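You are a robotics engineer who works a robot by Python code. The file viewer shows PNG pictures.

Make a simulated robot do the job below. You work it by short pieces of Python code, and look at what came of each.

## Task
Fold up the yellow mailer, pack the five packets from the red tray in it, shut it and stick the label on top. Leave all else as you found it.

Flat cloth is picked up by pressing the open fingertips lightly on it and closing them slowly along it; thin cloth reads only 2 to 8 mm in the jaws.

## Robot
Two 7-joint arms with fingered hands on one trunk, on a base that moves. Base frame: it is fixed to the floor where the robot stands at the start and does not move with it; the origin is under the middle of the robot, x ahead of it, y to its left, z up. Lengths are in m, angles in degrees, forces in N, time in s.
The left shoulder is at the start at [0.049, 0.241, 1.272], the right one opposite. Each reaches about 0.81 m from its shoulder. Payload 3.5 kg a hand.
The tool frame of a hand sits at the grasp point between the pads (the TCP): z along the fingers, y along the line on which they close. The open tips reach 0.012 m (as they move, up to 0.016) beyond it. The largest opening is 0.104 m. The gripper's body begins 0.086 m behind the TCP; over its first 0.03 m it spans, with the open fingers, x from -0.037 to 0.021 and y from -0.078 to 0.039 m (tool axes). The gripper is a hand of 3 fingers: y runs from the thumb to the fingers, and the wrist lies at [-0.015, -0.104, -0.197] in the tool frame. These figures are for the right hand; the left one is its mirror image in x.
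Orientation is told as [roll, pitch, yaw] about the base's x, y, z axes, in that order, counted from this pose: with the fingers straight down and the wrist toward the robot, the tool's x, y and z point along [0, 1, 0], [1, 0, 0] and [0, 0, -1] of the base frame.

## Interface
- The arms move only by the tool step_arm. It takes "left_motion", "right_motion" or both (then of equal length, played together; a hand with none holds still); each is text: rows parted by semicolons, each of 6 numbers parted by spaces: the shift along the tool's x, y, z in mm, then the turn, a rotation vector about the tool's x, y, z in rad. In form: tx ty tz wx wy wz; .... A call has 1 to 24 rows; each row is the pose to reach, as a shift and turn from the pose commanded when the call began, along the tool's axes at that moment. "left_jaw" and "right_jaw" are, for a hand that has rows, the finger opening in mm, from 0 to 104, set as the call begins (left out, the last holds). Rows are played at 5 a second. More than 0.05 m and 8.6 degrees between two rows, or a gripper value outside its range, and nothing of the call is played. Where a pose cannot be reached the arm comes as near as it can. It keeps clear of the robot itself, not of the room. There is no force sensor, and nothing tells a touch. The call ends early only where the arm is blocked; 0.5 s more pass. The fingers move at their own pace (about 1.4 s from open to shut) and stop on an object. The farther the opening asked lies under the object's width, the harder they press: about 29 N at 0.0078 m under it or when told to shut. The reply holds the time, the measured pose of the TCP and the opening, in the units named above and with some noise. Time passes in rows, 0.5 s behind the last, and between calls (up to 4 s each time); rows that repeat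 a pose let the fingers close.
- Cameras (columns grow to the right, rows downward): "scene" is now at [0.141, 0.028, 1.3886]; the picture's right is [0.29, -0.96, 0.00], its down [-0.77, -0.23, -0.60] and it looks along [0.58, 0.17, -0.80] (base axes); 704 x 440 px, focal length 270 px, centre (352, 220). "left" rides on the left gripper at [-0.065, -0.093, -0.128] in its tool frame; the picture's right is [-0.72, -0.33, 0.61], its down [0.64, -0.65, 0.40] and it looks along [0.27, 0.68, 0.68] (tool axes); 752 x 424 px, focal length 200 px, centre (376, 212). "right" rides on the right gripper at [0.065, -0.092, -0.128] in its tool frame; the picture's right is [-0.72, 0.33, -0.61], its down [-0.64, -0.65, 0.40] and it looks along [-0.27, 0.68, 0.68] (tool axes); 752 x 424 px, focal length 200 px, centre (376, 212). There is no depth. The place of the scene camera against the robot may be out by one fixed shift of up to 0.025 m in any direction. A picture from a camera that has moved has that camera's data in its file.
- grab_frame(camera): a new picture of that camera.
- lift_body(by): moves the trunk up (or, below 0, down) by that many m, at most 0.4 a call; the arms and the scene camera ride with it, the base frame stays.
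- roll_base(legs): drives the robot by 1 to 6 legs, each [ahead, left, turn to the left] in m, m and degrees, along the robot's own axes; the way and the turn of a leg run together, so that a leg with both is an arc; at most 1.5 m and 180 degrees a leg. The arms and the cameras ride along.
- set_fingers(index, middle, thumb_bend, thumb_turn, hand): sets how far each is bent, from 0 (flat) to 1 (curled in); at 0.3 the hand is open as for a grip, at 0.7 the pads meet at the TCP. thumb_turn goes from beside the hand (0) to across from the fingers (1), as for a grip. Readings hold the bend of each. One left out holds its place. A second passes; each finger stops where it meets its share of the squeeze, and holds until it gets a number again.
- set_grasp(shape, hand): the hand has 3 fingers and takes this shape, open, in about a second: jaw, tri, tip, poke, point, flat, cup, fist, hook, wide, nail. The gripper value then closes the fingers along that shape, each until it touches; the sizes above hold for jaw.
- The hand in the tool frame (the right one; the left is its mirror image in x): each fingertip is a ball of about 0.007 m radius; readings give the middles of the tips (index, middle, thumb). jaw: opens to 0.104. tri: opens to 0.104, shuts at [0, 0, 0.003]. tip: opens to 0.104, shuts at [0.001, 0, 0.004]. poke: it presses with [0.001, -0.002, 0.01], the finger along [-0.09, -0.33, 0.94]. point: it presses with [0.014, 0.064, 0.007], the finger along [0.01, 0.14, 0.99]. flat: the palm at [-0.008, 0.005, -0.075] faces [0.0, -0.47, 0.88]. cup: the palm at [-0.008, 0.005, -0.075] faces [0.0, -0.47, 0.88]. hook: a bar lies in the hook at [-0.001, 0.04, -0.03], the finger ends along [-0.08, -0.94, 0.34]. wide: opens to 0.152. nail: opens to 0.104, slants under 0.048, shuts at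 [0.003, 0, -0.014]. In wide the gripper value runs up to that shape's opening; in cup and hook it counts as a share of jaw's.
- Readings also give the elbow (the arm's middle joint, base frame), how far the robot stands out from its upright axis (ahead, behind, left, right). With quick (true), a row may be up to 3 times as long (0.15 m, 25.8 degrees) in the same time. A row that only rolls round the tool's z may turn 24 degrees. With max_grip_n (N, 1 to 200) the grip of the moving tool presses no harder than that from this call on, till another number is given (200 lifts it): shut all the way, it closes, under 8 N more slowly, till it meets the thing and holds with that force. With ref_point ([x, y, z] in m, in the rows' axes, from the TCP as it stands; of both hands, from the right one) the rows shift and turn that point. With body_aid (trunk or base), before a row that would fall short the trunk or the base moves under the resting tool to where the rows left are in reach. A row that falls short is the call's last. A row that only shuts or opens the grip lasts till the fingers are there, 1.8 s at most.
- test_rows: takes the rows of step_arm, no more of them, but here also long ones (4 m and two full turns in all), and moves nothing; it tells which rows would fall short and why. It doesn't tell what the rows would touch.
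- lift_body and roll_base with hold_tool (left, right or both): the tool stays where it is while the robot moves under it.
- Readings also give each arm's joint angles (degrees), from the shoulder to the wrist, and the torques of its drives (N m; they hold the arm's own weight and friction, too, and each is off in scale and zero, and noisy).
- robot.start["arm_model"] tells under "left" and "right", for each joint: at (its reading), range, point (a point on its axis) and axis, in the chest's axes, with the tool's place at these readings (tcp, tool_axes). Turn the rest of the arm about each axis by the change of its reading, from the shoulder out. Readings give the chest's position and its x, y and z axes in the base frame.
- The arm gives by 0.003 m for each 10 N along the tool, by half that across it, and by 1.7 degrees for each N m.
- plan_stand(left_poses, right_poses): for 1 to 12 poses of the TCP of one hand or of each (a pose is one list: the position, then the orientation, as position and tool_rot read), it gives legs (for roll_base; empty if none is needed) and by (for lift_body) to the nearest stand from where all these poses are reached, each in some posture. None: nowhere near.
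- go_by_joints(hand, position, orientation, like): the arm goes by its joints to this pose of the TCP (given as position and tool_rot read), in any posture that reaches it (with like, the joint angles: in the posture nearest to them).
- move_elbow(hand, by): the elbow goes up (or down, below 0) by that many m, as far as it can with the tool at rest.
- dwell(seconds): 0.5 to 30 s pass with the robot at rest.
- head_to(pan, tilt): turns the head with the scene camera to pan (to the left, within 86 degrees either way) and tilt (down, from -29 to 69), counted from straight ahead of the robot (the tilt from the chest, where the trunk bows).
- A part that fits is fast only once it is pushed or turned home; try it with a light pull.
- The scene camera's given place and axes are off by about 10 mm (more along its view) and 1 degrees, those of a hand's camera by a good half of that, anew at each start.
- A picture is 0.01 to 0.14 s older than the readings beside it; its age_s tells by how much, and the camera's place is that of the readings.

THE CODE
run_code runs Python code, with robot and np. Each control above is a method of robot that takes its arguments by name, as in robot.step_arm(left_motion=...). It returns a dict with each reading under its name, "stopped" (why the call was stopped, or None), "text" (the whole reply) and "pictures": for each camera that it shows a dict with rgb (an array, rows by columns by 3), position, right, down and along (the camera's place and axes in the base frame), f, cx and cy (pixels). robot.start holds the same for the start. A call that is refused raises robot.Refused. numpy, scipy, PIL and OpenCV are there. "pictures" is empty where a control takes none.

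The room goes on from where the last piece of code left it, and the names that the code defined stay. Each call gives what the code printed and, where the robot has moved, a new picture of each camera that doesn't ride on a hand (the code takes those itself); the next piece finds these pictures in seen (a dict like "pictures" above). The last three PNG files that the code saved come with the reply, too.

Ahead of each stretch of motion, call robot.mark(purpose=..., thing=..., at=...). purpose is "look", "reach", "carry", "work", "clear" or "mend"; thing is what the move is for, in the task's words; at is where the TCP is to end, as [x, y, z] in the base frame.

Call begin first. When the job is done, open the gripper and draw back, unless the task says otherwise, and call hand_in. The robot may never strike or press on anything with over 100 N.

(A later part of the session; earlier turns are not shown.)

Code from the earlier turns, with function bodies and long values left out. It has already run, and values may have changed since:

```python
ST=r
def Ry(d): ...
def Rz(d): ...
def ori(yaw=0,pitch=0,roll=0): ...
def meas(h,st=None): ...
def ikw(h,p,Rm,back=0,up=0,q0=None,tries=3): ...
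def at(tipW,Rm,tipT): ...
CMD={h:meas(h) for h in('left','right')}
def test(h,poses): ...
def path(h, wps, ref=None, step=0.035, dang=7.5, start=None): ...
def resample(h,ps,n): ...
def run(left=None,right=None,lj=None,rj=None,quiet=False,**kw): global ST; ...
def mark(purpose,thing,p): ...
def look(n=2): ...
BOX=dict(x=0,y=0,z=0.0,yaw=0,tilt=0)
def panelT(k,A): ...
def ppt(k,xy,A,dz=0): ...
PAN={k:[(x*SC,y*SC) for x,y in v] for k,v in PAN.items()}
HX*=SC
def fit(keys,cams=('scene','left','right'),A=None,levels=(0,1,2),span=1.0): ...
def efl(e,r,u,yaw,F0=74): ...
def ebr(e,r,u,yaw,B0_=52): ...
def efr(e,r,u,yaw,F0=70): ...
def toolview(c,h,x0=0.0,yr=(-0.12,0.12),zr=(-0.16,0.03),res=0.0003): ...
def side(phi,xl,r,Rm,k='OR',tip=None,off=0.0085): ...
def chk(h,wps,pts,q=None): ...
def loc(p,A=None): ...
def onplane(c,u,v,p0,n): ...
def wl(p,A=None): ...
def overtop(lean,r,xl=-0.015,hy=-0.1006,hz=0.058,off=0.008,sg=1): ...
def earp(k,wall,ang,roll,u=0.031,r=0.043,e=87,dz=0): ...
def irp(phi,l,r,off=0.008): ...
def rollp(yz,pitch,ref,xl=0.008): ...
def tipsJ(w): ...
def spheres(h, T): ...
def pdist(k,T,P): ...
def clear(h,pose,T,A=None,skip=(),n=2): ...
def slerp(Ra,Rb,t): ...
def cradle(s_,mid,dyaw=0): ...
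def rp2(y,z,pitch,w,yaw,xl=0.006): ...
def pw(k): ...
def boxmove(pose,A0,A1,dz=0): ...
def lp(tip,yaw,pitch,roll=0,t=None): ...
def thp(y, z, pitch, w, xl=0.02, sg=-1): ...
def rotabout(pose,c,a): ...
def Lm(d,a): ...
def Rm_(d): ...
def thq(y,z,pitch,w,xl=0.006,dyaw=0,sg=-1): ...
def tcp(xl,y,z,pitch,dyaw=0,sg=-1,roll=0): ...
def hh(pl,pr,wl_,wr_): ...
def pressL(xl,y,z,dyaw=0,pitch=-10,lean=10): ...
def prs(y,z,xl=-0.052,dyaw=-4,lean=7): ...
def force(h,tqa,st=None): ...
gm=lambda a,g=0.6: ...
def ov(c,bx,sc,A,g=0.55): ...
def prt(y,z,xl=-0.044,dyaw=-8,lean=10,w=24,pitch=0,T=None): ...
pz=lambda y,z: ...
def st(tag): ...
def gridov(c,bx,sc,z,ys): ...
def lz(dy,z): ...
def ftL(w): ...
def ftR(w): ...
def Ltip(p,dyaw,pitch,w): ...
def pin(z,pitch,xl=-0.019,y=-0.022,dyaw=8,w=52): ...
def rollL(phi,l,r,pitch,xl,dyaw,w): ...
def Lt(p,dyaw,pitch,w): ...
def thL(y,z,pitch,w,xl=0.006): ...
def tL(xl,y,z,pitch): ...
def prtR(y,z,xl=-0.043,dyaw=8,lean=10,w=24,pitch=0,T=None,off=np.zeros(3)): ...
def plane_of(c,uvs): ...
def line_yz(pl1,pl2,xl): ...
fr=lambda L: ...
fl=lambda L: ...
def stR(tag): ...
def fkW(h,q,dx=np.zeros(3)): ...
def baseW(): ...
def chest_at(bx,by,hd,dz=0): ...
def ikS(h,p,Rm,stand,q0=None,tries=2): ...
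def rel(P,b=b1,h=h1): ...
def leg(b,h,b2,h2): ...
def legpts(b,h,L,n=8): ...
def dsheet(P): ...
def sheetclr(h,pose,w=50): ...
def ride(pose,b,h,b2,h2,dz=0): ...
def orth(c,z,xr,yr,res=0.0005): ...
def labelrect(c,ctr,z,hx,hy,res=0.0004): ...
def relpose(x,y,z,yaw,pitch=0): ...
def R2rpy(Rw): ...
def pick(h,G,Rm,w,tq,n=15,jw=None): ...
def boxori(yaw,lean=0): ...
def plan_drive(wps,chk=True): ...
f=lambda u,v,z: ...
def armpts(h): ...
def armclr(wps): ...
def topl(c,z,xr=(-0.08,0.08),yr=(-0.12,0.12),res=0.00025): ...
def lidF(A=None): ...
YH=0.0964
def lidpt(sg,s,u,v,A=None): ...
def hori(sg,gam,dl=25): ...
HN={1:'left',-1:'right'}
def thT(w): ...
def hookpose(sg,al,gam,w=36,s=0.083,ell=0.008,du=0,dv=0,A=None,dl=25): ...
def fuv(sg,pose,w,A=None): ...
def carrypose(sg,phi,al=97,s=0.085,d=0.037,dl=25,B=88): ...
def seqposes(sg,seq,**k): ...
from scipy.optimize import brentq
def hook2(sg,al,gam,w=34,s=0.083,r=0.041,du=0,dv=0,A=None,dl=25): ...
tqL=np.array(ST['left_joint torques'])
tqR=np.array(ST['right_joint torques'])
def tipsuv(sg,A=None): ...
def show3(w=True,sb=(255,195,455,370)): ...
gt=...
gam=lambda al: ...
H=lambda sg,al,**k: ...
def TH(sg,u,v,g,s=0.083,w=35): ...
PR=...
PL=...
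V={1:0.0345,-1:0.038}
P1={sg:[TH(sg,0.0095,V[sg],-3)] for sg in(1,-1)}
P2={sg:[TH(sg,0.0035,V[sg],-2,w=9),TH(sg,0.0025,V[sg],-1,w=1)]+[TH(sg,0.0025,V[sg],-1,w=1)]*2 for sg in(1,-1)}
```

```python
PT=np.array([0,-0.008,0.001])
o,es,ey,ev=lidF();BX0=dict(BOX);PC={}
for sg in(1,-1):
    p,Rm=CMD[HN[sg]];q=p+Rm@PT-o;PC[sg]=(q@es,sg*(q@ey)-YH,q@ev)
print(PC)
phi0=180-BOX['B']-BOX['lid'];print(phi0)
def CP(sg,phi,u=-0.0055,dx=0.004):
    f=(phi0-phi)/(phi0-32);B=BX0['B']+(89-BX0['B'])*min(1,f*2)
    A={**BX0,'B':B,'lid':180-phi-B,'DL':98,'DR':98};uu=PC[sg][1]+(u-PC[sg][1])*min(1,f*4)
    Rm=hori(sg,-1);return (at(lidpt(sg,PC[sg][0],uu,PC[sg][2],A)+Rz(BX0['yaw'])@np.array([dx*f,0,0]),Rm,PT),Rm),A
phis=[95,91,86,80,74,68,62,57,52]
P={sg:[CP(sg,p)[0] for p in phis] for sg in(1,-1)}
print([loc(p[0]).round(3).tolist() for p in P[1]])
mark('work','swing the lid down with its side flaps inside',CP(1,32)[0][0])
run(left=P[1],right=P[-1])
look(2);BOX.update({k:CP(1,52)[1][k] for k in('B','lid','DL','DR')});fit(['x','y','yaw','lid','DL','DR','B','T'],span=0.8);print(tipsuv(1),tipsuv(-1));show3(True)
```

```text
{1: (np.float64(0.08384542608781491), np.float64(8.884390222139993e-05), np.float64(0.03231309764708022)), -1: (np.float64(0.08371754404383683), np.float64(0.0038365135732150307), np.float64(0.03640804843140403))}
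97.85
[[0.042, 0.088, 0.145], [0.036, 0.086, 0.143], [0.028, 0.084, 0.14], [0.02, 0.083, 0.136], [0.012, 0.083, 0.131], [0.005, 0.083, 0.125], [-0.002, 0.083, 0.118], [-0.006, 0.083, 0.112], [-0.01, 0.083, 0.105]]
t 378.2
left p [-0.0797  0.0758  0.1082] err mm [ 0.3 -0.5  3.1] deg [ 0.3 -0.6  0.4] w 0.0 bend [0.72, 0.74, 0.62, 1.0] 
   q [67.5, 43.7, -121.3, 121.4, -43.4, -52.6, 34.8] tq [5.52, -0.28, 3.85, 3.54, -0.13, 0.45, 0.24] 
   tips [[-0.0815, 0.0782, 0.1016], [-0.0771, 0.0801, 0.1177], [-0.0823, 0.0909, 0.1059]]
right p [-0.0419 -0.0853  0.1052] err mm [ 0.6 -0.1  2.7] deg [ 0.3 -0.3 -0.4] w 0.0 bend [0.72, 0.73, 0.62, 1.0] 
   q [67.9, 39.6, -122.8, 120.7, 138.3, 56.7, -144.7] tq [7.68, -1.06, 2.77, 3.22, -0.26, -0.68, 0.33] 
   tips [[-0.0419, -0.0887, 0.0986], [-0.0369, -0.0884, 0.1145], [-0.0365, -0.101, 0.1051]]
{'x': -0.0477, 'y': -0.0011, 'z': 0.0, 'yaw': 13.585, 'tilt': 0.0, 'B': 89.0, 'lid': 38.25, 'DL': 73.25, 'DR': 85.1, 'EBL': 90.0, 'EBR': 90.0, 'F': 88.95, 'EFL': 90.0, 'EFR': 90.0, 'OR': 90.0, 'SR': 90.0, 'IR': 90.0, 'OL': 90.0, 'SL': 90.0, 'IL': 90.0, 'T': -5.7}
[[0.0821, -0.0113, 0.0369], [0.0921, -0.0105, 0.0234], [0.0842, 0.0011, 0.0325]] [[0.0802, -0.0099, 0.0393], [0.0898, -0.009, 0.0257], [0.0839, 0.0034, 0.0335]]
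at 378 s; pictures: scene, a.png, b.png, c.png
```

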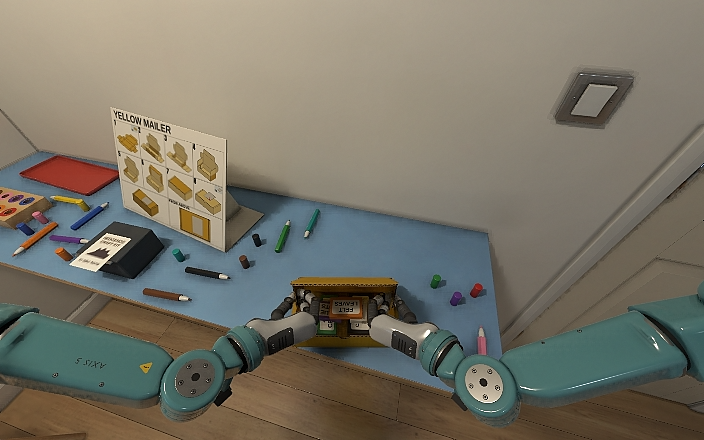

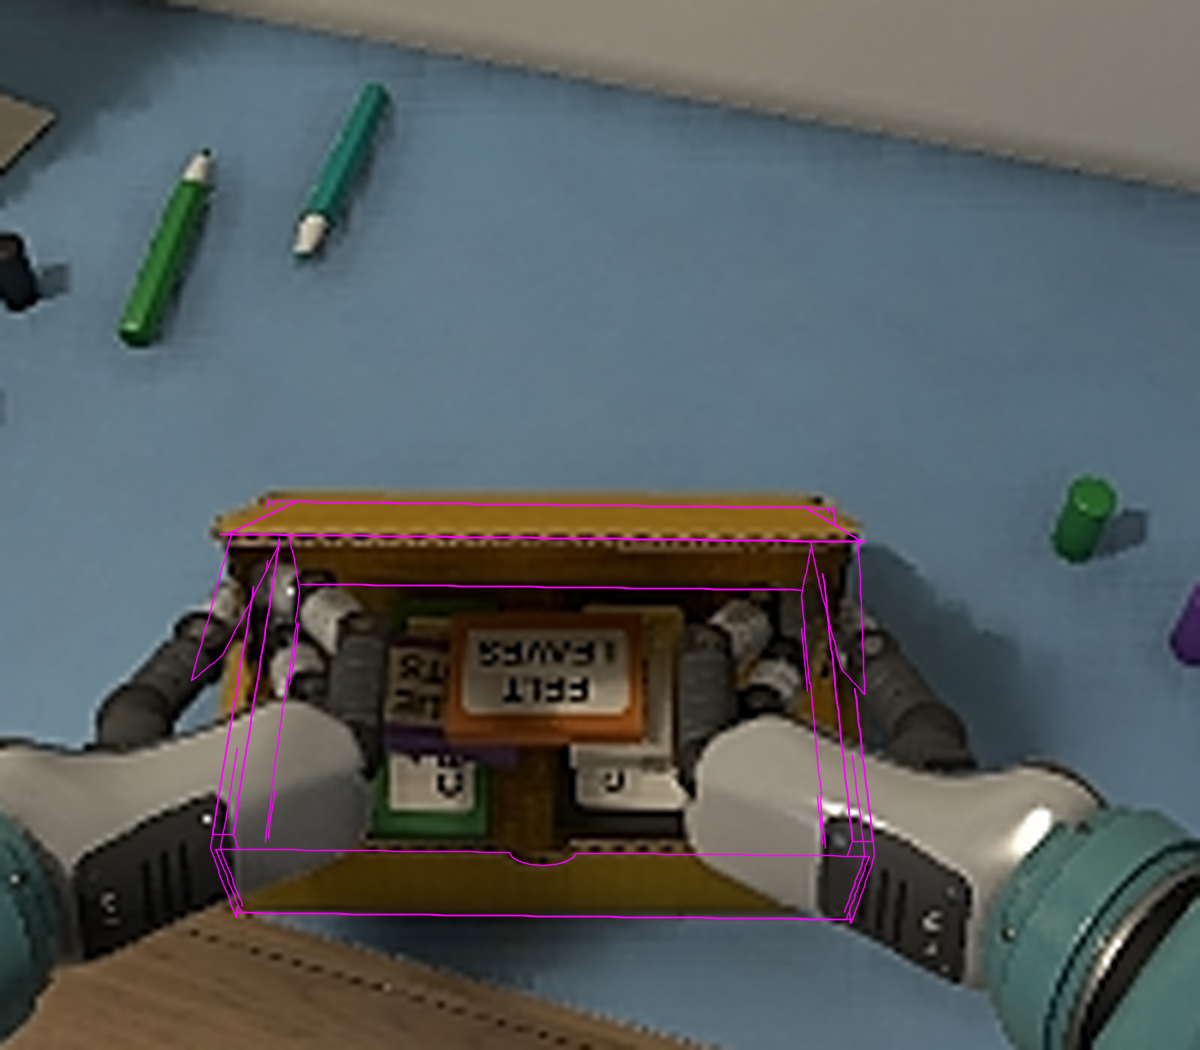

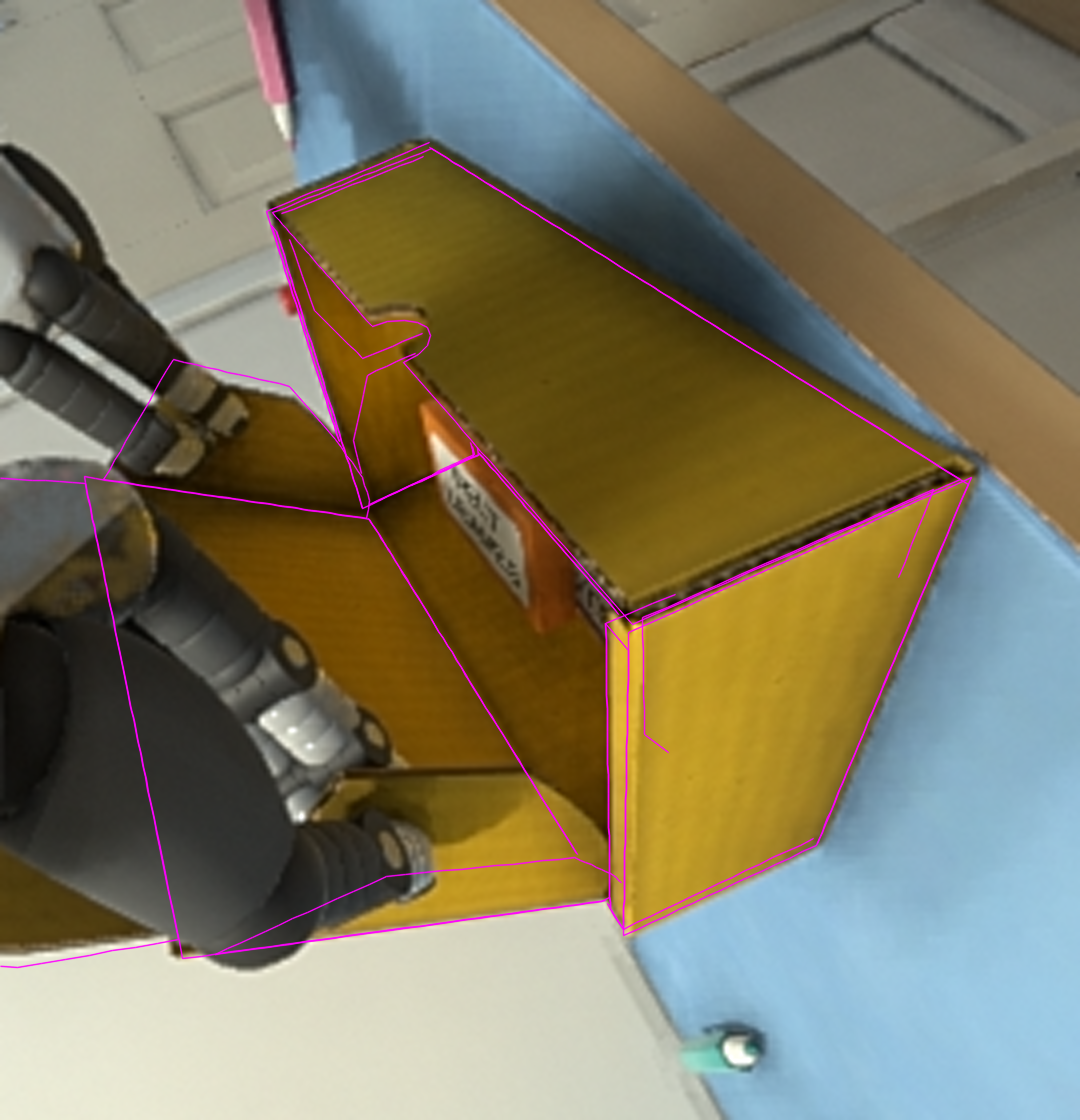

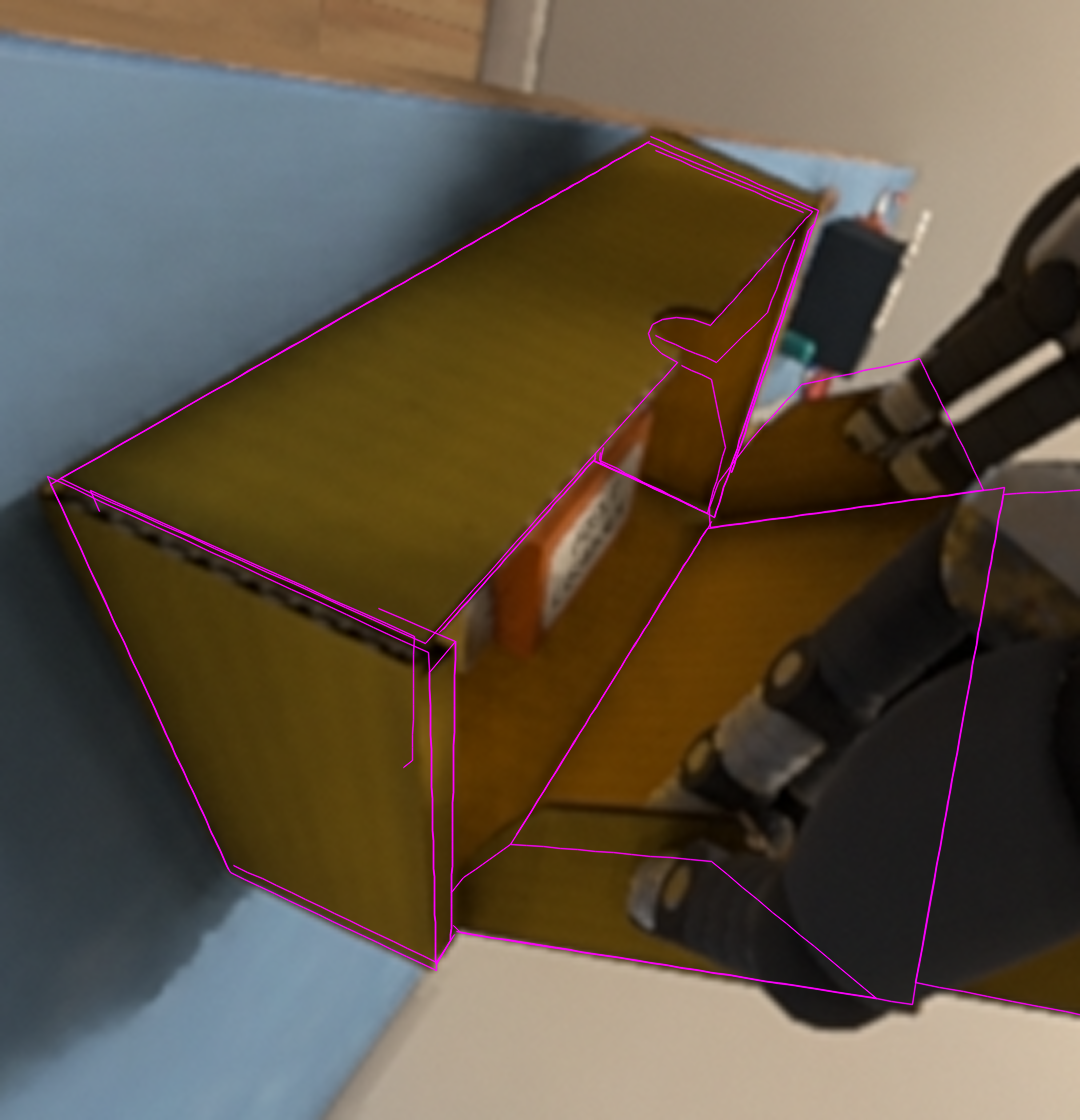

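```python
BOX.update(DL=98,DR=98,T=0)
P={sg:[CP(sg,p)[0] for p in(47,42,37,33,29.5)] for sg in(1,-1)}
A=CP(1,29.5)[1];print(clear('left',(P[1][-1][0]+P[1][-1][1]@np.array([0,-0.008,0]),P[1][-1][1]),tipsJ(0),A,skip=('DL',),n=4))
run(left=P[1],right=P[-1])
look(2);BOX.update(lid=180-31.5-89);fit(['x','y','yaw','lid','B','F'],span=0.6);print(tipsuv(1),tipsuv(-1));show3(True)
```

```text
[(3.7, 'thumb', 'IL'), (3.7, 'thumb', 'SL'), (6.4, 'thumb', 'OL'), (9.2, 'palm', 'T')]
t 379.7
left p [-0.0922  0.0716  0.074 ] err mm [-2.1 -2.1  1.9] deg [ 0.3 -0.3  0.2] w 0.0 bend [0.72, 0.74, 0.62, 1.0] 
   q [62.6, 41.9, -122.1, 116.0, -49.5, -52.5, 38.7] tq [5.86, 0.45, 3.92, 4.09, -0.64, 0.43, 0.26] 
   tips [[-0.0941, 0.074, 0.0674], [-0.0889, 0.0772, 0.0831], [-0.095, 0.0877, 0.0713]]
right p [-0.0514 -0.0881  0.0703] err mm [ 0.  -0.7  1.8] deg [ 0.3 -0.2  0. ] w 0.0 bend [0.72, 0.73, 0.62, 1.0] 
   q [62.5, 37.4, -123.3, 114.8, 132.7, 57.1, -141.2] tq [6.96, -0.78, 2.2, 3.7, -0.13, -0.57, 0.36] 
   tips [[-0.0514, -0.0915, 0.0637], [-0.0464, -0.0912, 0.0796], [-0.0467, -0.1033, 0.0685]]
{'x': -0.0468, 'y': 0.0008, 'z': 0.0, 'yaw': 13.83, 'tilt': 0.0, 'B': 89.0, 'lid': 61.3, 'DL': 98.0, 'DR': 98.0, 'EBL': 90.0, 'EBR': 90.0, 'F': 89.55, 'EFL': 90.0, 'EFR': 90.0, 'OR': 90.0, 'SR': 90.0, 'IR': 90.0, 'OL': 90.0, 'SL': 90.0, 'IL': 90.0, 'T': 0.0}
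[[0.0853, -0.014, 0.0385], [0.0882, -0.0122, 0.022], [0.0853, -0.0005, 0.0339]] [[0.0819, -0.0079, 0.0408], [0.0854, -0.0069, 0.0245], [0.0828, 0.0047, 0.0357]]
at 380 s; pictures: scene, a.png, b.png, c.png
```

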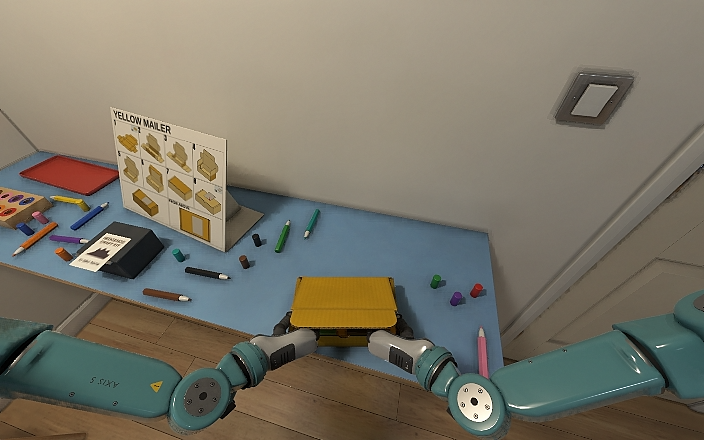

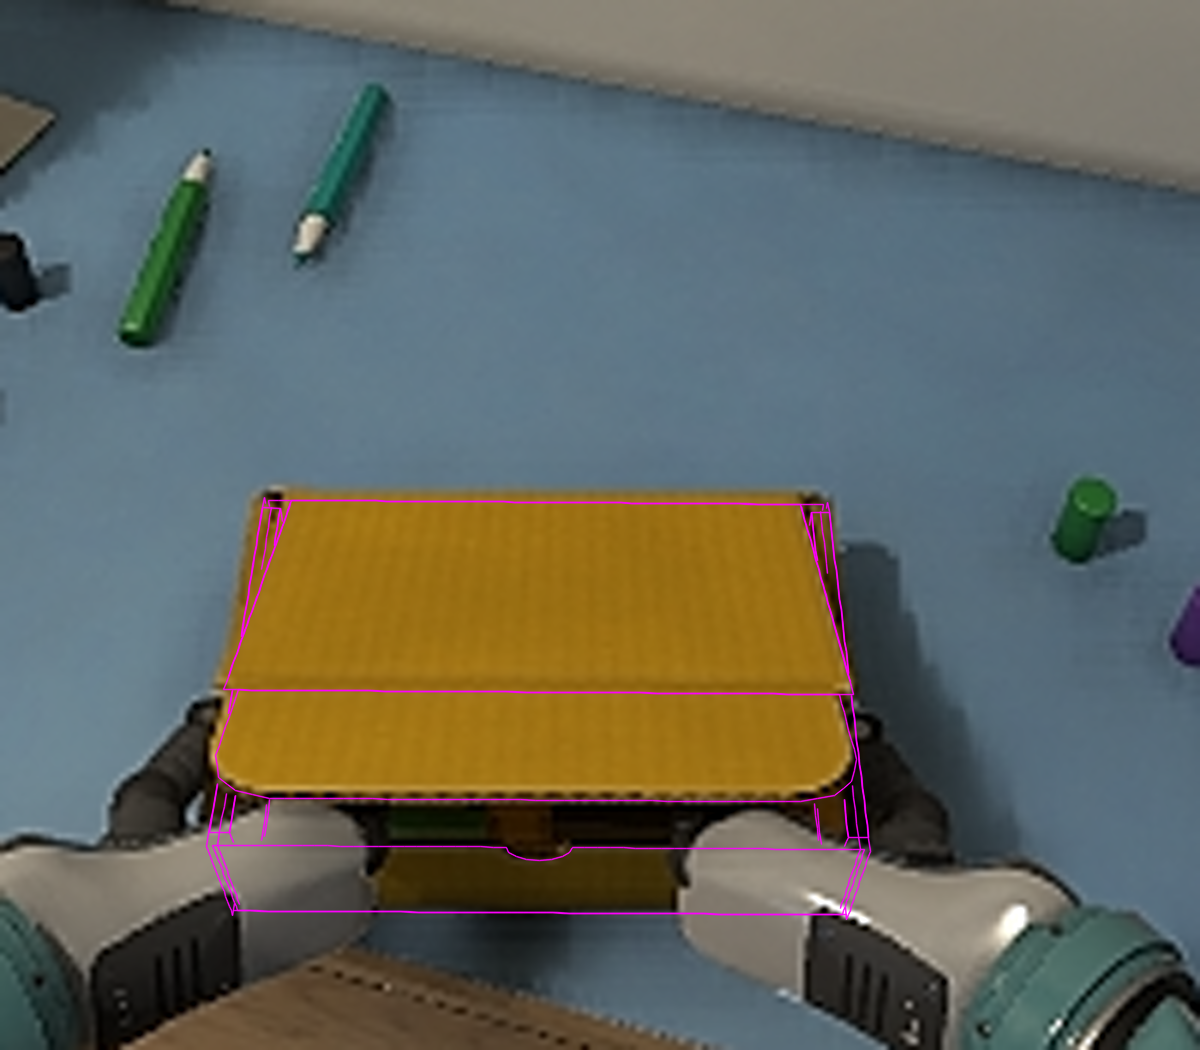

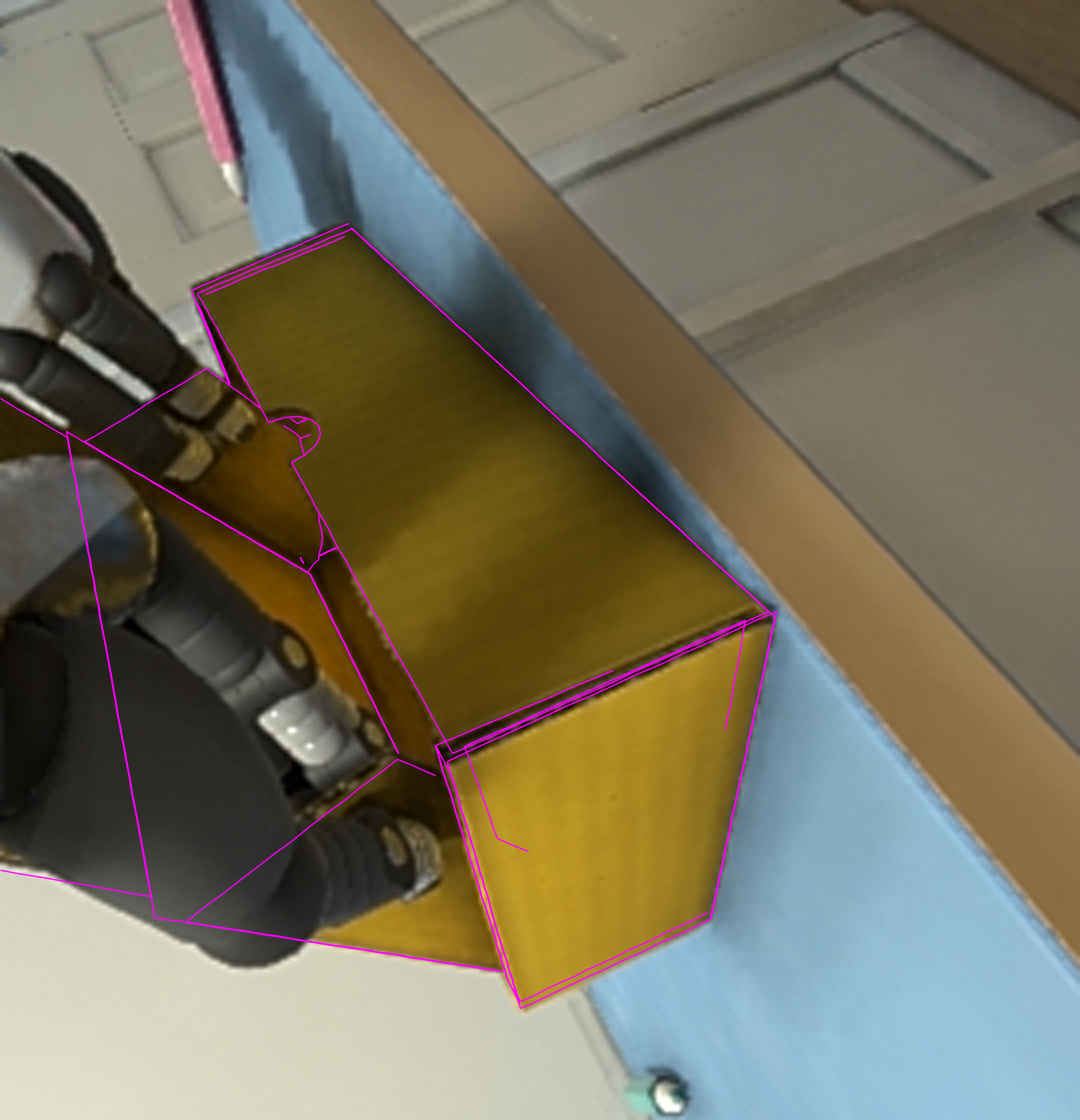

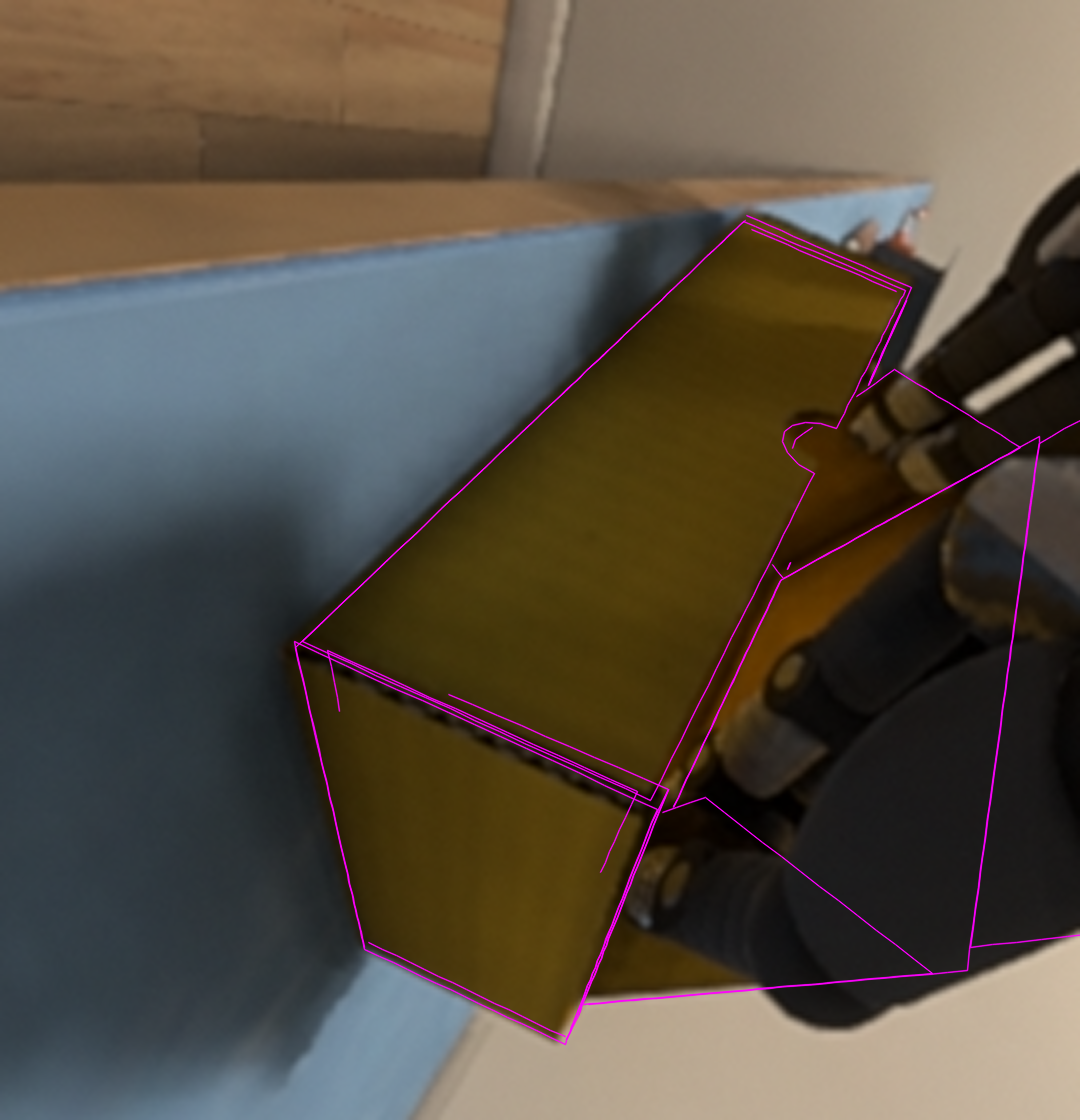

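```python
def tuckF(A=None):
    A=A or BOX;Rm,t=panelT('T',A);return t+Rm@np.array([0.24498,0,0]),Rm[:,0],Rm[:,1],Rm[:,2]  # crease, r, y, inner normal
BOX.update(DL=88,DR=88)
oc,er,ey,en=tuckF();print('crease',loc(oc).round(4),'edge',loc(oc+0.0507*er).round(4))
p0,R0=CMD['right'];Rg=hori(-1,0,27)
IDX=np.array([0.006,0.009,0.004])
GU=(at(oc+0.043*er-0.02*ey-0.0115*en,Rg,IDX),Rg)
back=p0-0.098*R0[:,2]+[0,0,0.001]
pr1=path('right',[(p0+[0,0,0.002],R0,0.002),(p0+[0,0,0.002],R0),(back,R0,0.025)])
pr2=path('right',[(GU[0]-0.03*Rg[:,2]+np.array([0,0,-0.002])-0.012*ey,Rg,0.025),(GU[0],Rg,0.012)],start=(back,R0))
pL=meas('left')
for p in pr1: print(loc(p[0]).round(3),clear('right',p,tipsJ(30),skip=('DR',),n=2),hh(pL,p,10,30)[0])
for p in pr2: print(loc(p[0]).round(3),clear('right',p,tipsJ(3),n=2),hh(pL,p,10,3)[0])
test('right',pr1+pr2)
```

```text
crease [-0.0417  0.      0.1193] edge [-0.0858  0.      0.1444]
[-0.026 -0.085  0.07 ] [(2.0, 'thumb', 'OR'), (2.0, 'thumb', 'SR')] 74.9
[-0.026 -0.085  0.07 ] [(2.0, 'thumb', 'OR'), (2.0, 'thumb', 'SR')] 74.9
[-0.048 -0.084  0.081] [(12.1, 'thumb', 'OR'), (12.1, 'thumb', 'SR')] 75.0
[-0.07  -0.084  0.091] [(18.6, 'idx', 'F'), (19.8, 'mid', 'T')] 78.0
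[-0.092 -0.083  0.101] [(22.0, 'mid', 'T'), (35.5, 'mid', 'lid')] 82.4
[-0.114 -0.083  0.111] [(24.6, 'mid', 'T'), (56.4, 'mid', 'lid')] 87.1
[-0.11  -0.069  0.13 ] [(9.2, 'mid', 'T'), (55.2, 'mid', 'lid')] 83.9
[-0.105 -0.055  0.15 ] [(9.0, 'thumb', 'T'), (59.2, 'thumb', 'lid')] 78.2
[-0.101 -0.041  0.169] [(15.3, 'idx', 'T'), (65.0, 'idx', 'lid')] 76.2
[-0.092 -0.037  0.166] [(7.4, 'idx', 'T'), (55.5, 'idx', 'lid')] 70.0
[-0.083 -0.033  0.162] [(3.1, 'idx', 'T'), (46.2, 'idx', 'lid')] 64.3
[-0.074 -0.029  0.158] [(2.9, 'idx', 'T'), (37.0, 'idx', 'lid')] 58.4
right hand would fall short: row 9 (row 9: the arm would meet the robot's body; short by 0.014 m and 0.0 degrees; another posture of the arm reaches the last pose; with body_aid the robot looks for a place from which the rows are in reach)
right fingertips at the last pose, as now bent (base frame): [[0.54, -0.001, 0.954], [0.546, 0.001, 0.969], [0.549, -0.011, 0.958]]
at 380 s; pictures: scene
```

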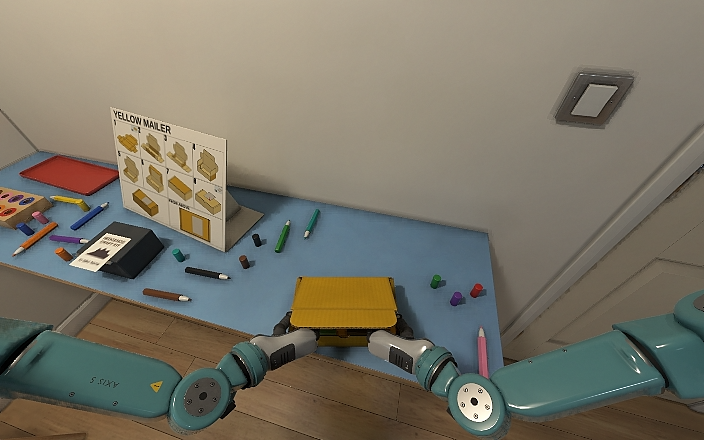

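```python
import inspect
look(3)
show3(True)
print(tuckF())
print(lidF())
print(GU, IDX)
print([ (np.round(loc(p[0]),3)) for p in pr1]); print([ (np.round(loc(p[0]),3)) for p in pr2])
print(list(PAN.keys()))
print(PAN['T'] if 'T' in PAN else None)
print(PAN['lid'])
print(ST['text'] if 'text' in ST else ST.keys())
```

```text
(array([-0.0873, -0.0092,  0.1193]), array([-0.8434, -0.2076,  0.4955]), array([-0.239,  0.971,  0.   ]), array([-0.4811, -0.1184, -0.8686]))
(array([0.0161, 0.0163, 0.0585]), array([-0.8434, -0.2076,  0.4955]), array([-0.239,  0.971,  0.   ]), array([-0.4811, -0.1184, -0.8686]))
(array([-0.1119, -0.0451,  0.1578]), array([[-0.4408, -0.239 ,  0.8652],
       [-0.1085,  0.971 ,  0.213 ],
       [-0.891 ,  0.    , -0.454 ]])) [0.006 0.009 0.004]
[array([-0.026, -0.085,  0.07 ]), array([-0.026, -0.085,  0.07 ]), array([-0.048, -0.084,  0.081]), array([-0.07 , -0.084,  0.091]), array([-0.092, -0.083,  0.101]), array([-0.114, -0.083,  0.111])]
[array([-0.11 , -0.069,  0.13 ]), array([-0.105, -0.055,  0.15 ]), array([-0.101, -0.041,  0.169]), array([-0.092, -0.037,  0.166]), array([-0.083, -0.033,  0.162]), array([-0.074, -0.029,  0.158])]
['base', 'F', 'B', 'lid', 'T', 'DL', 'EBL', 'OL', 'SL', 'IL', 'EFL', 'DR', 'EBR', 'EFR', 'OR', 'SR', 'IR']
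[(0.2449753, 0.091977), (0.27692, 0.091977), (0.28680999999999995, 0.08900999999999999), (0.292744, 0.08307600000000001), (0.295711, 0.073186), (0.295711, -0.073186), (0.292744, -0.08307600000000001), (0.28680999999999995, -0.08900999999999999), (0.27692, -0.091977), (0.2449753, -0.091977)]
[(0.1223393, 0.0964275), (0.2449753, 0.0964275), (0.2449753, -0.0964275), (0.1223393, -0.0964275)]
t: 379.7
left_position: [0.5236, 0.1186, 0.876]
left_tool_rot: [65.4, 0.2, -57.8]
left_gripper_width: 0.0
left_shape: jaw
left_bend: [0.72, 0.74, 0.62, 1.0]
left_fingertips: [[-0.0065, -0.0028, 0.0017], [0.0102, -0.0046, 0.0004], [-0.0019, -0.0163, 0.0024]]
left_joint angles: [62.6, 41.9, -122.1, 116.0, -49.5, -52.5, 38.7]
left_joint torques: [5.86, 0.45, 3.92, 4.09, -0.64, 0.43, 0.26]
left_elbow: [0.2099, 0.3182, 1.1341]
right_position: [0.6103, -0.0216, 0.8723]
right_tool_rot: [-65.3, -0.2, 120.0]
right_gripper_width: 0.0
right_shape: wide
right_bend: [0.72, 0.73, 0.62, 1.0]
right_fingertips: [[0.0063, -0.0033, 0.0021], [-0.0102, -0.0041, 0.0], [0.001, -0.0158, 0.0019]]
right_joint angles: [62.5, 37.4, -123.3, 114.8, 132.7, 57.1, -141.2]
right_joint torques: [6.96, -0.78, 2.2, 3.7, -0.13, -0.57, 0.36]
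right_elbow: [0.6541, -0.3805, 1.1228]
left joints allow a turn about the tool's z of: [180.0, -190.0]
right joints allow a turn about the tool's z of: [230.0, -30.0]
trunk travel left (down, up): [-0.367, 0.387]
robot x, y, heading: [0.2244, -0.1727, 31.8]
stands out: [0.425, 0.24, 0.496, 0.477]
chest position: [0.2486, -0.1576, 1.272]
chest axes: [[0.8468, 0.5259, -0.0797], [-0.5276, 0.8495, 0.0], [0.0677, 0.042, 0.9968]]
head pan, tilt: [-0.1, 45.0]
at 380 s; pictures: a.png, b.png, c.png
```

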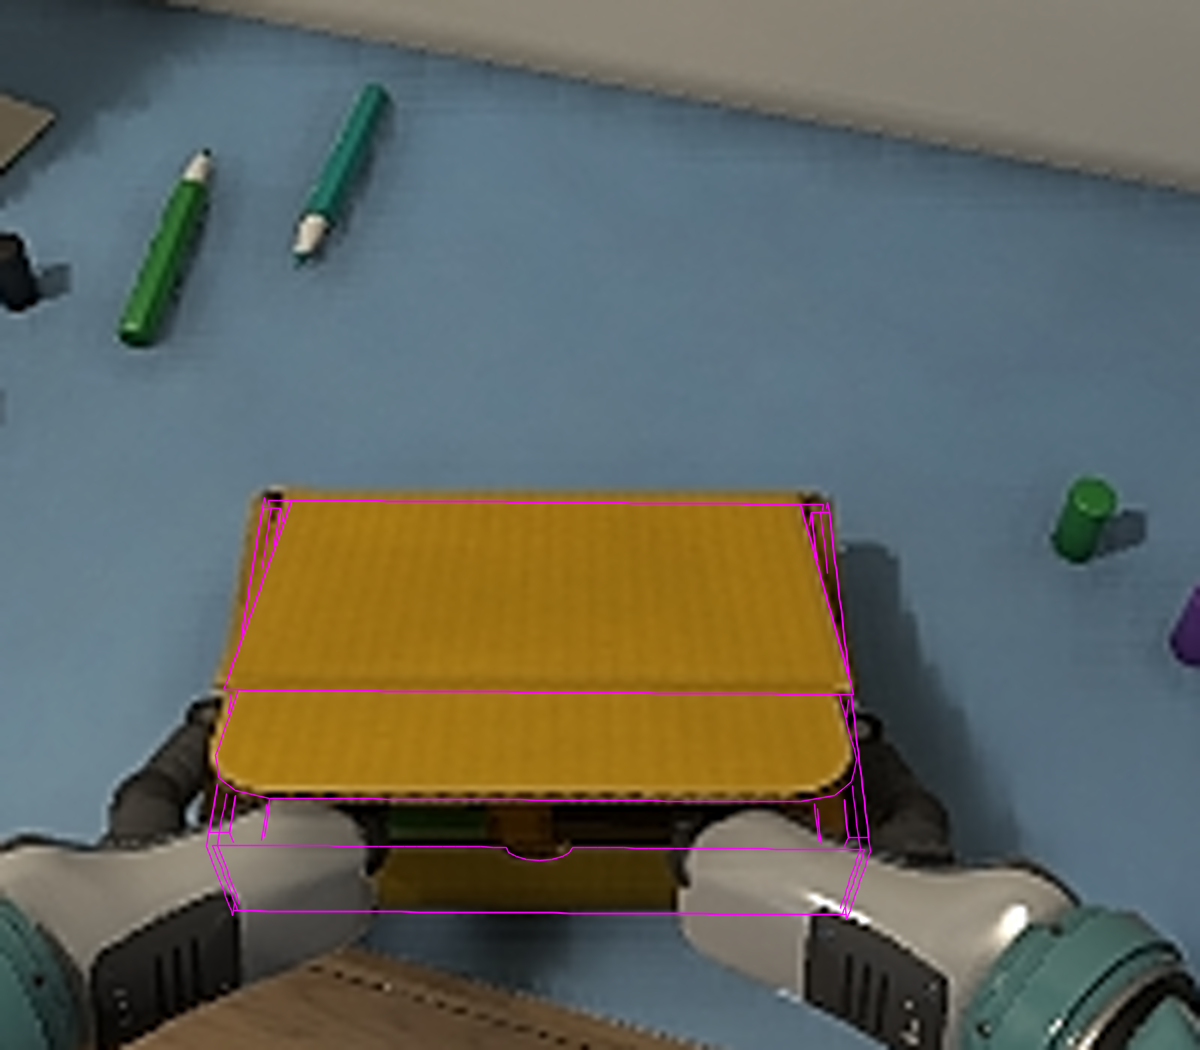

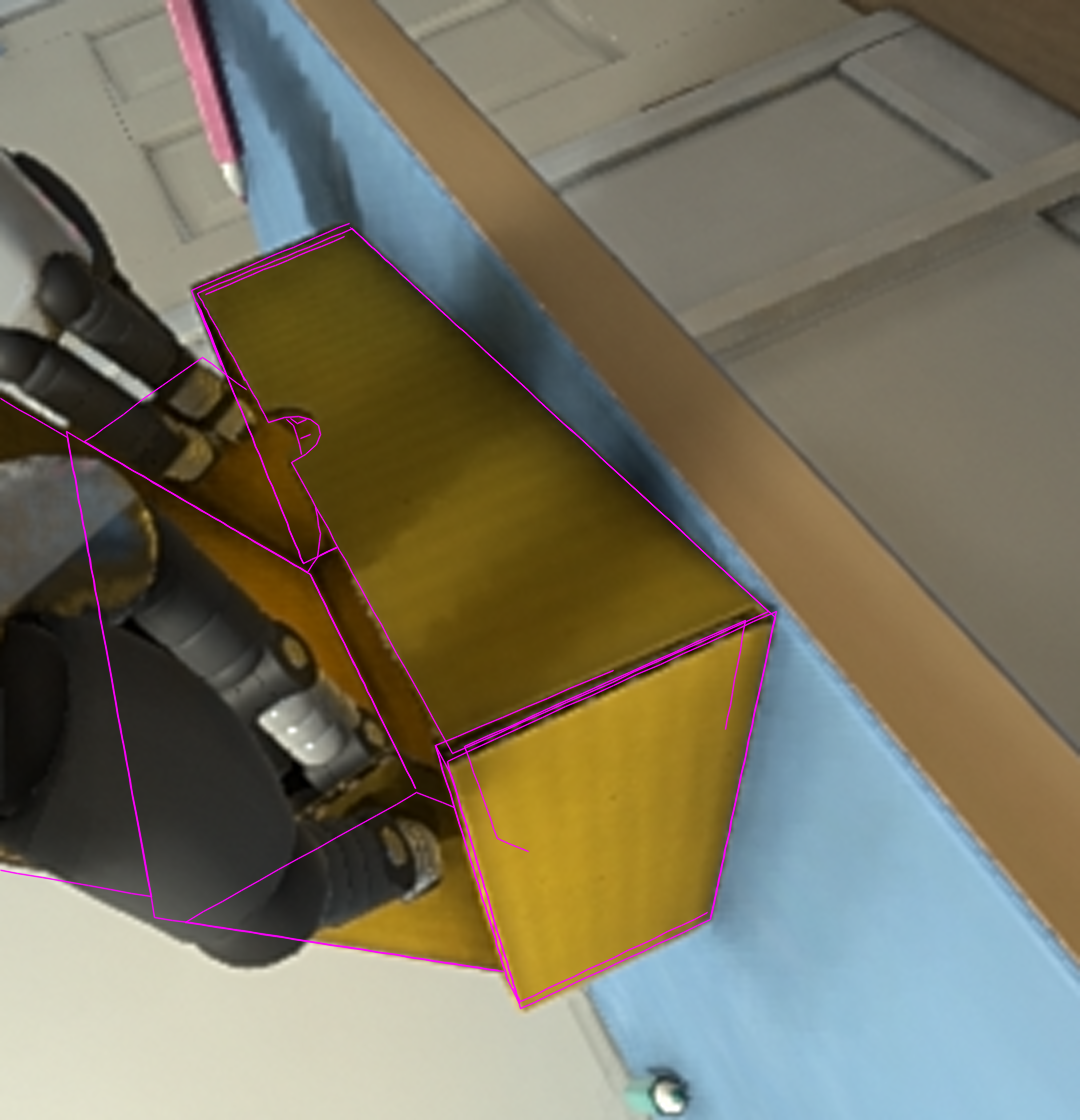

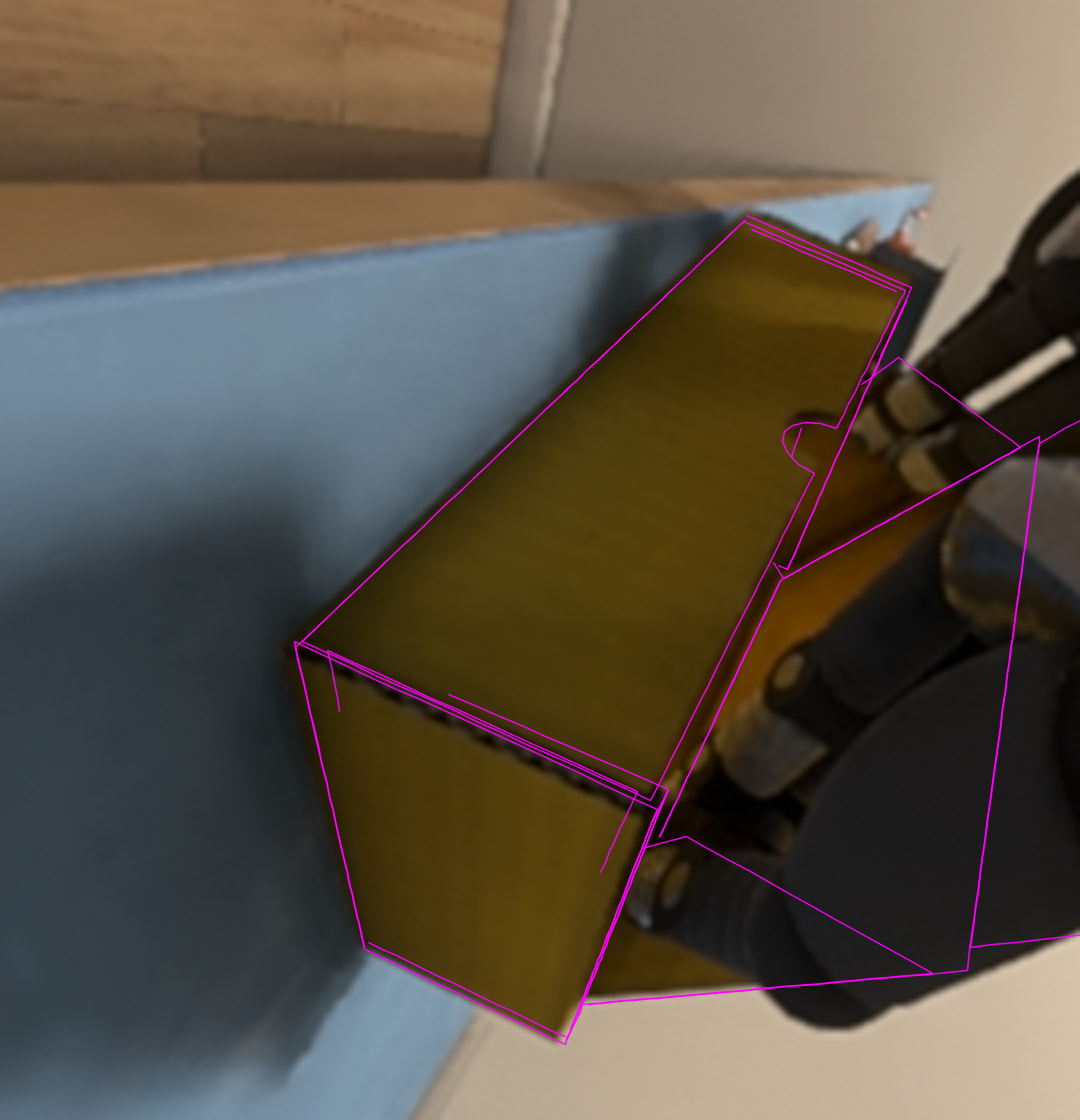

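```python
am=robot.start['arm_model']
for h in ['left','right']:
    print(h,[j['range'] for j in am[h]['joints']] if 'joints' in am[h] else am[h].keys())
print(tipsJ(104), tipsJ(2))
RB=Rz(BOX['yaw'])
print(np.round(RB,3))
print(np.round(ori(0,0,0),3)); print(np.round(ori(0,20,0),3)); print(np.round(hori(-1,20,25),3))
print(ikw('left',*meas('left')[:2]) if True else None)
print(meas('left'))
print(CMD)
```

```text
left dict_keys(['at', 'range', 'point', 'axis', 'slides', 'tcp', 'tool_axes'])
right dict_keys(['at', 'range', 'point', 'axis', 'slides', 'tcp', 'tool_axes'])
[[ 0.006   0.0595  0.004 ]
 [-0.011   0.0595  0.004 ]
 [ 0.     -0.0595  0.004 ]] [[ 0.006   0.0085  0.004 ]
 [-0.011   0.0085  0.004 ]
 [ 0.     -0.0085  0.004 ]]
[[ 0.971 -0.239  0.   ]
 [ 0.239  0.971  0.   ]
 [ 0.     0.     1.   ]]
[[ 0.  1.  0.]
 [ 1.  0.  0.]
 [ 0.  0. -1.]]
[[ 0.     0.94  -0.342]
 [ 1.     0.     0.   ]
 [ 0.    -0.342 -0.94 ]]
[[-0.351 -0.557  0.753]
 [-0.235  0.831  0.505]
 [-0.906  0.    -0.423]]
(np.float64(8.340631432036482e-06), array([  62.5803,   41.8322, -122.1289,  116.4991,  -49.3943,  -52.9366,
         38.223 ]))
(array([-0.0922,  0.0716,  0.074 ]), array([[ 0.4033,  0.2554,  0.8787],
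       [ 0.1033, -0.9668,  0.2337],
       [ 0.9092, -0.0035, -0.4163]]))
{'left': (array([-0.0901,  0.0737,  0.0721]), array([[ 0.409 ,  0.2518,  0.8771],
       [ 0.1064, -0.9678,  0.2282],
       [ 0.9063,  0.    , -0.4226]])), 'right': (array([-0.0514, -0.0875,  0.0685]), array([[-0.4125, -0.2179,  0.8845],
       [-0.0921,  0.976 ,  0.1975],
       [-0.9063,  0.    , -0.4226]]))}
at 380 s; pictures: none, as the robot has not moved
```

```python
print(np.round(np.array(am['left']['range']),0).tolist()); print(np.round(np.array(am['right']['range']),0).tolist())
def gpose(phi,yr,roll=0,w=104,gap=0.004,Fy=-0.01,Fz=0.044,Fx=0.0745,A=None):
    A=A or BOX
    RBx=Rz(A['yaw'])
    D=w/1000+0.015
    F=np.array([Fx,Fy,Fz]); Hh=np.array([HX+0.001,0,0.0585])
    n=np.array([np.sin(np.radians(phi)),0,np.cos(np.radians(phi))])
    def ty(p): 
        return np.array([np.cos(p)*np.cos(np.radians(yr)),np.cos(p)*np.sin(np.radians(yr)),-np.sin(p)])
    f=lambda p:(F-D*ty(p)-Hh)@n-(0.0085+gap)
    p=brentq(f,-0.3,1.2)
    y=ty(p); x=np.array([-np.sin(np.radians(yr)),np.cos(np.radians(yr)),0]); z=np.cross(x,y)
    Rl=np.c_[x,y,z]@Ry(roll)
    tcp=F-Rl@np.array([0.0025,D/2,0.004])
    Th=F-D*y
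    return wl(tcp,A),RBx@Rl,Th,np.degrees(p)
for yr in [0,-15,-30,-45]:
    for roll in [0,20,-20,40,-40]:
        p,Rm,Th,pp=gpose(29.7,yr,roll)
        e,q=ikw('left',p,Rm,q0=[20,35,-45,100,-30,-40,20])
        wr=loc(p+Rm@np.array([0.015,-0.104,-0.197]))
        print(yr,roll,np.round(Th,3),round(pp),'wrist',np.round(wr,3),round(float(e),4),np.round(q))
```

```text
[[-66.0, 170.0], [-23.0, 147.0], [-147.0, 147.0], [2.0, 144.0], [-164.0, 164.0], [-115.0, 115.0], [-172.0, 172.0]]
[[-66.0, 170.0], [-23.0, 147.0], [-147.0, 147.0], [2.0, 144.0], [-164.0, 164.0], [-115.0, 115.0], [-172.0, 172.0]]
0 0 [-0.017 -0.01   0.12 ] 40 wrist [0.076 0.003 0.303] 0.0129 [ 56.  -6. -48.  55.  34. -98.  42.]
0 20 [-0.017 -0.01   0.12 ] 40 wrist [ 0.071 -0.067  0.297] 0.0282 [ 61. -20. -48.  34.  19. -99.  29.]
0 -20 [-0.017 -0.01   0.12 ] 40 wrist [0.066 0.07  0.29 ] 0.007 [ 44.  -2. -32.  69.  33. -96.  46.]
0 40 [-0.017 -0.01   0.12 ] 40 wrist [ 0.051 -0.13   0.273] 17.5102 [ 71. -21. -90.  33.  49. -96.  31.]
0 -40 [-0.017 -0.01   0.12 ] 40 wrist [0.041 0.129 0.261] 0.006 [ 35.   5. -27.  78.  43. -85.  53.]
-15 0 [-0.015  0.014  0.118] 39 wrist [0.076 0.003 0.303] 0.0033 [ 57.  -5. -51.  55.  37. -97.  28.]
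-15 20 [-0.015  0.014  0.118] 39 wrist [ 0.053 -0.063  0.297] 0.0191 [ 62. -12. -65.  47.  33. -98.  23.]
-15 -20 [-0.015  0.014  0.118] 39 wrist [0.084 0.071 0.29 ] 0.0109 [ 51.   1. -41.  62.  44. -93.  33.]
-15 40 [-0.015  0.014  0.118] 39 wrist [ 0.018 -0.119  0.273] 0.0101 [ 62. -21. -73.  37.  23. -99.  16.]
-15 -40 [-0.015  0.014  0.118] 39 wrist [0.075 0.133 0.26 ] 0.002 [ 42.   5. -30.  67.  51. -88.  36.]
-30 0 [-0.008  0.038  0.115] 36 wrist [0.07  0.007 0.303] 0.0127 [ 56.  -3. -52.  58.  37. -96.  14.]
-30 20 [-0.008  0.038  0.115] 36 wrist [ 0.031 -0.051  0.296] 0.0101 [  53.   -9.  -55.   60.   19. -100.    7.]
-30 -20 [-0.008  0.038  0.115] 36 wrist [0.096 0.071 0.29 ] 0.0029 [ 53.   0. -42.  56.  46. -93.  16.]
-30 40 [-0.008  0.038  0.115] 36 wrist [-0.016 -0.096  0.271] 0.0007 [  42.  -18.  -48.   60.  -16. -101.  -10.]
-30 -40 [-0.008  0.038  0.115] 36 wrist [0.105 0.133 0.259] 0.0023 [ 48.   1. -26.  54.  50. -91.  16.]
-45 0 [0.003 0.061 0.108] 32 wrist [0.062 0.02  0.301] 0.003 [ 54.  -0. -52.  64.  37. -93.   0.]
-45 20 [0.003 0.061 0.108] 32 wrist [ 0.01  -0.026  0.295] 0.0018 [ 48.  -3. -54.  72.  17. -97.  -6.]
-45 -20 [0.003 0.061 0.108] 32 wrist [0.104 0.074 0.288] 0.0117 [ 55.   0. -43.  53.  49. -91.  -1.]
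-45 40 [0.003 0.061 0.108] 32 wrist [-0.046 -0.058  0.268] 0.0005 [ 38.  -7. -55.  78.  -9. -97. -18.]
-45 -40 [0.003 0.061 0.108] 32 wrist [0.13  0.13  0.255] 0.0038 [ 57.  -2. -30.  37.  55. -90.  -5.]
at 380 s; pictures: none, as the robot has not moved
```

```python
print(np.round(np.array(PAN['DL']),4).tolist())
print(tipsuv(1),tipsuv(-1))
print(clear('left',meas('left')[:2],tipsJ(30),BOX,(),6))
print([ (np.round(s_[0],3).tolist(),s_[1:]) for s_ in spheres('left',tipsJ(104))][:60])
print(np.round(loc(ppt('DL',np.array(PAN['DL']))) if False else 0))
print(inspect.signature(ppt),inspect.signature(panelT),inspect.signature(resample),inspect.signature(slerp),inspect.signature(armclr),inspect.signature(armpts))
```

```text
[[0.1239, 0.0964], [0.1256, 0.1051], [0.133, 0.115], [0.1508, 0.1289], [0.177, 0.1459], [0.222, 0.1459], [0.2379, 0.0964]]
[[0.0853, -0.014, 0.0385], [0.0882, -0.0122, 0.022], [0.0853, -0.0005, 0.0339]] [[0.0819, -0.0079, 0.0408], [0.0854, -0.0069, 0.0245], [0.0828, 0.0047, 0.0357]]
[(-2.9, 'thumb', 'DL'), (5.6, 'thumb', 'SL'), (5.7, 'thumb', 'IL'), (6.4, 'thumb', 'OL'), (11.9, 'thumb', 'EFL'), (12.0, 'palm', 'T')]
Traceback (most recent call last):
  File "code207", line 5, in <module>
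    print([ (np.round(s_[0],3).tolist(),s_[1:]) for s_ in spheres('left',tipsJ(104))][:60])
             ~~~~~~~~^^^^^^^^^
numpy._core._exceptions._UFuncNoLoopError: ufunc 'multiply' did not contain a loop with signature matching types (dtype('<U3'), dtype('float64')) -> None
at 380 s; pictures: none, as the robot has not moved
```

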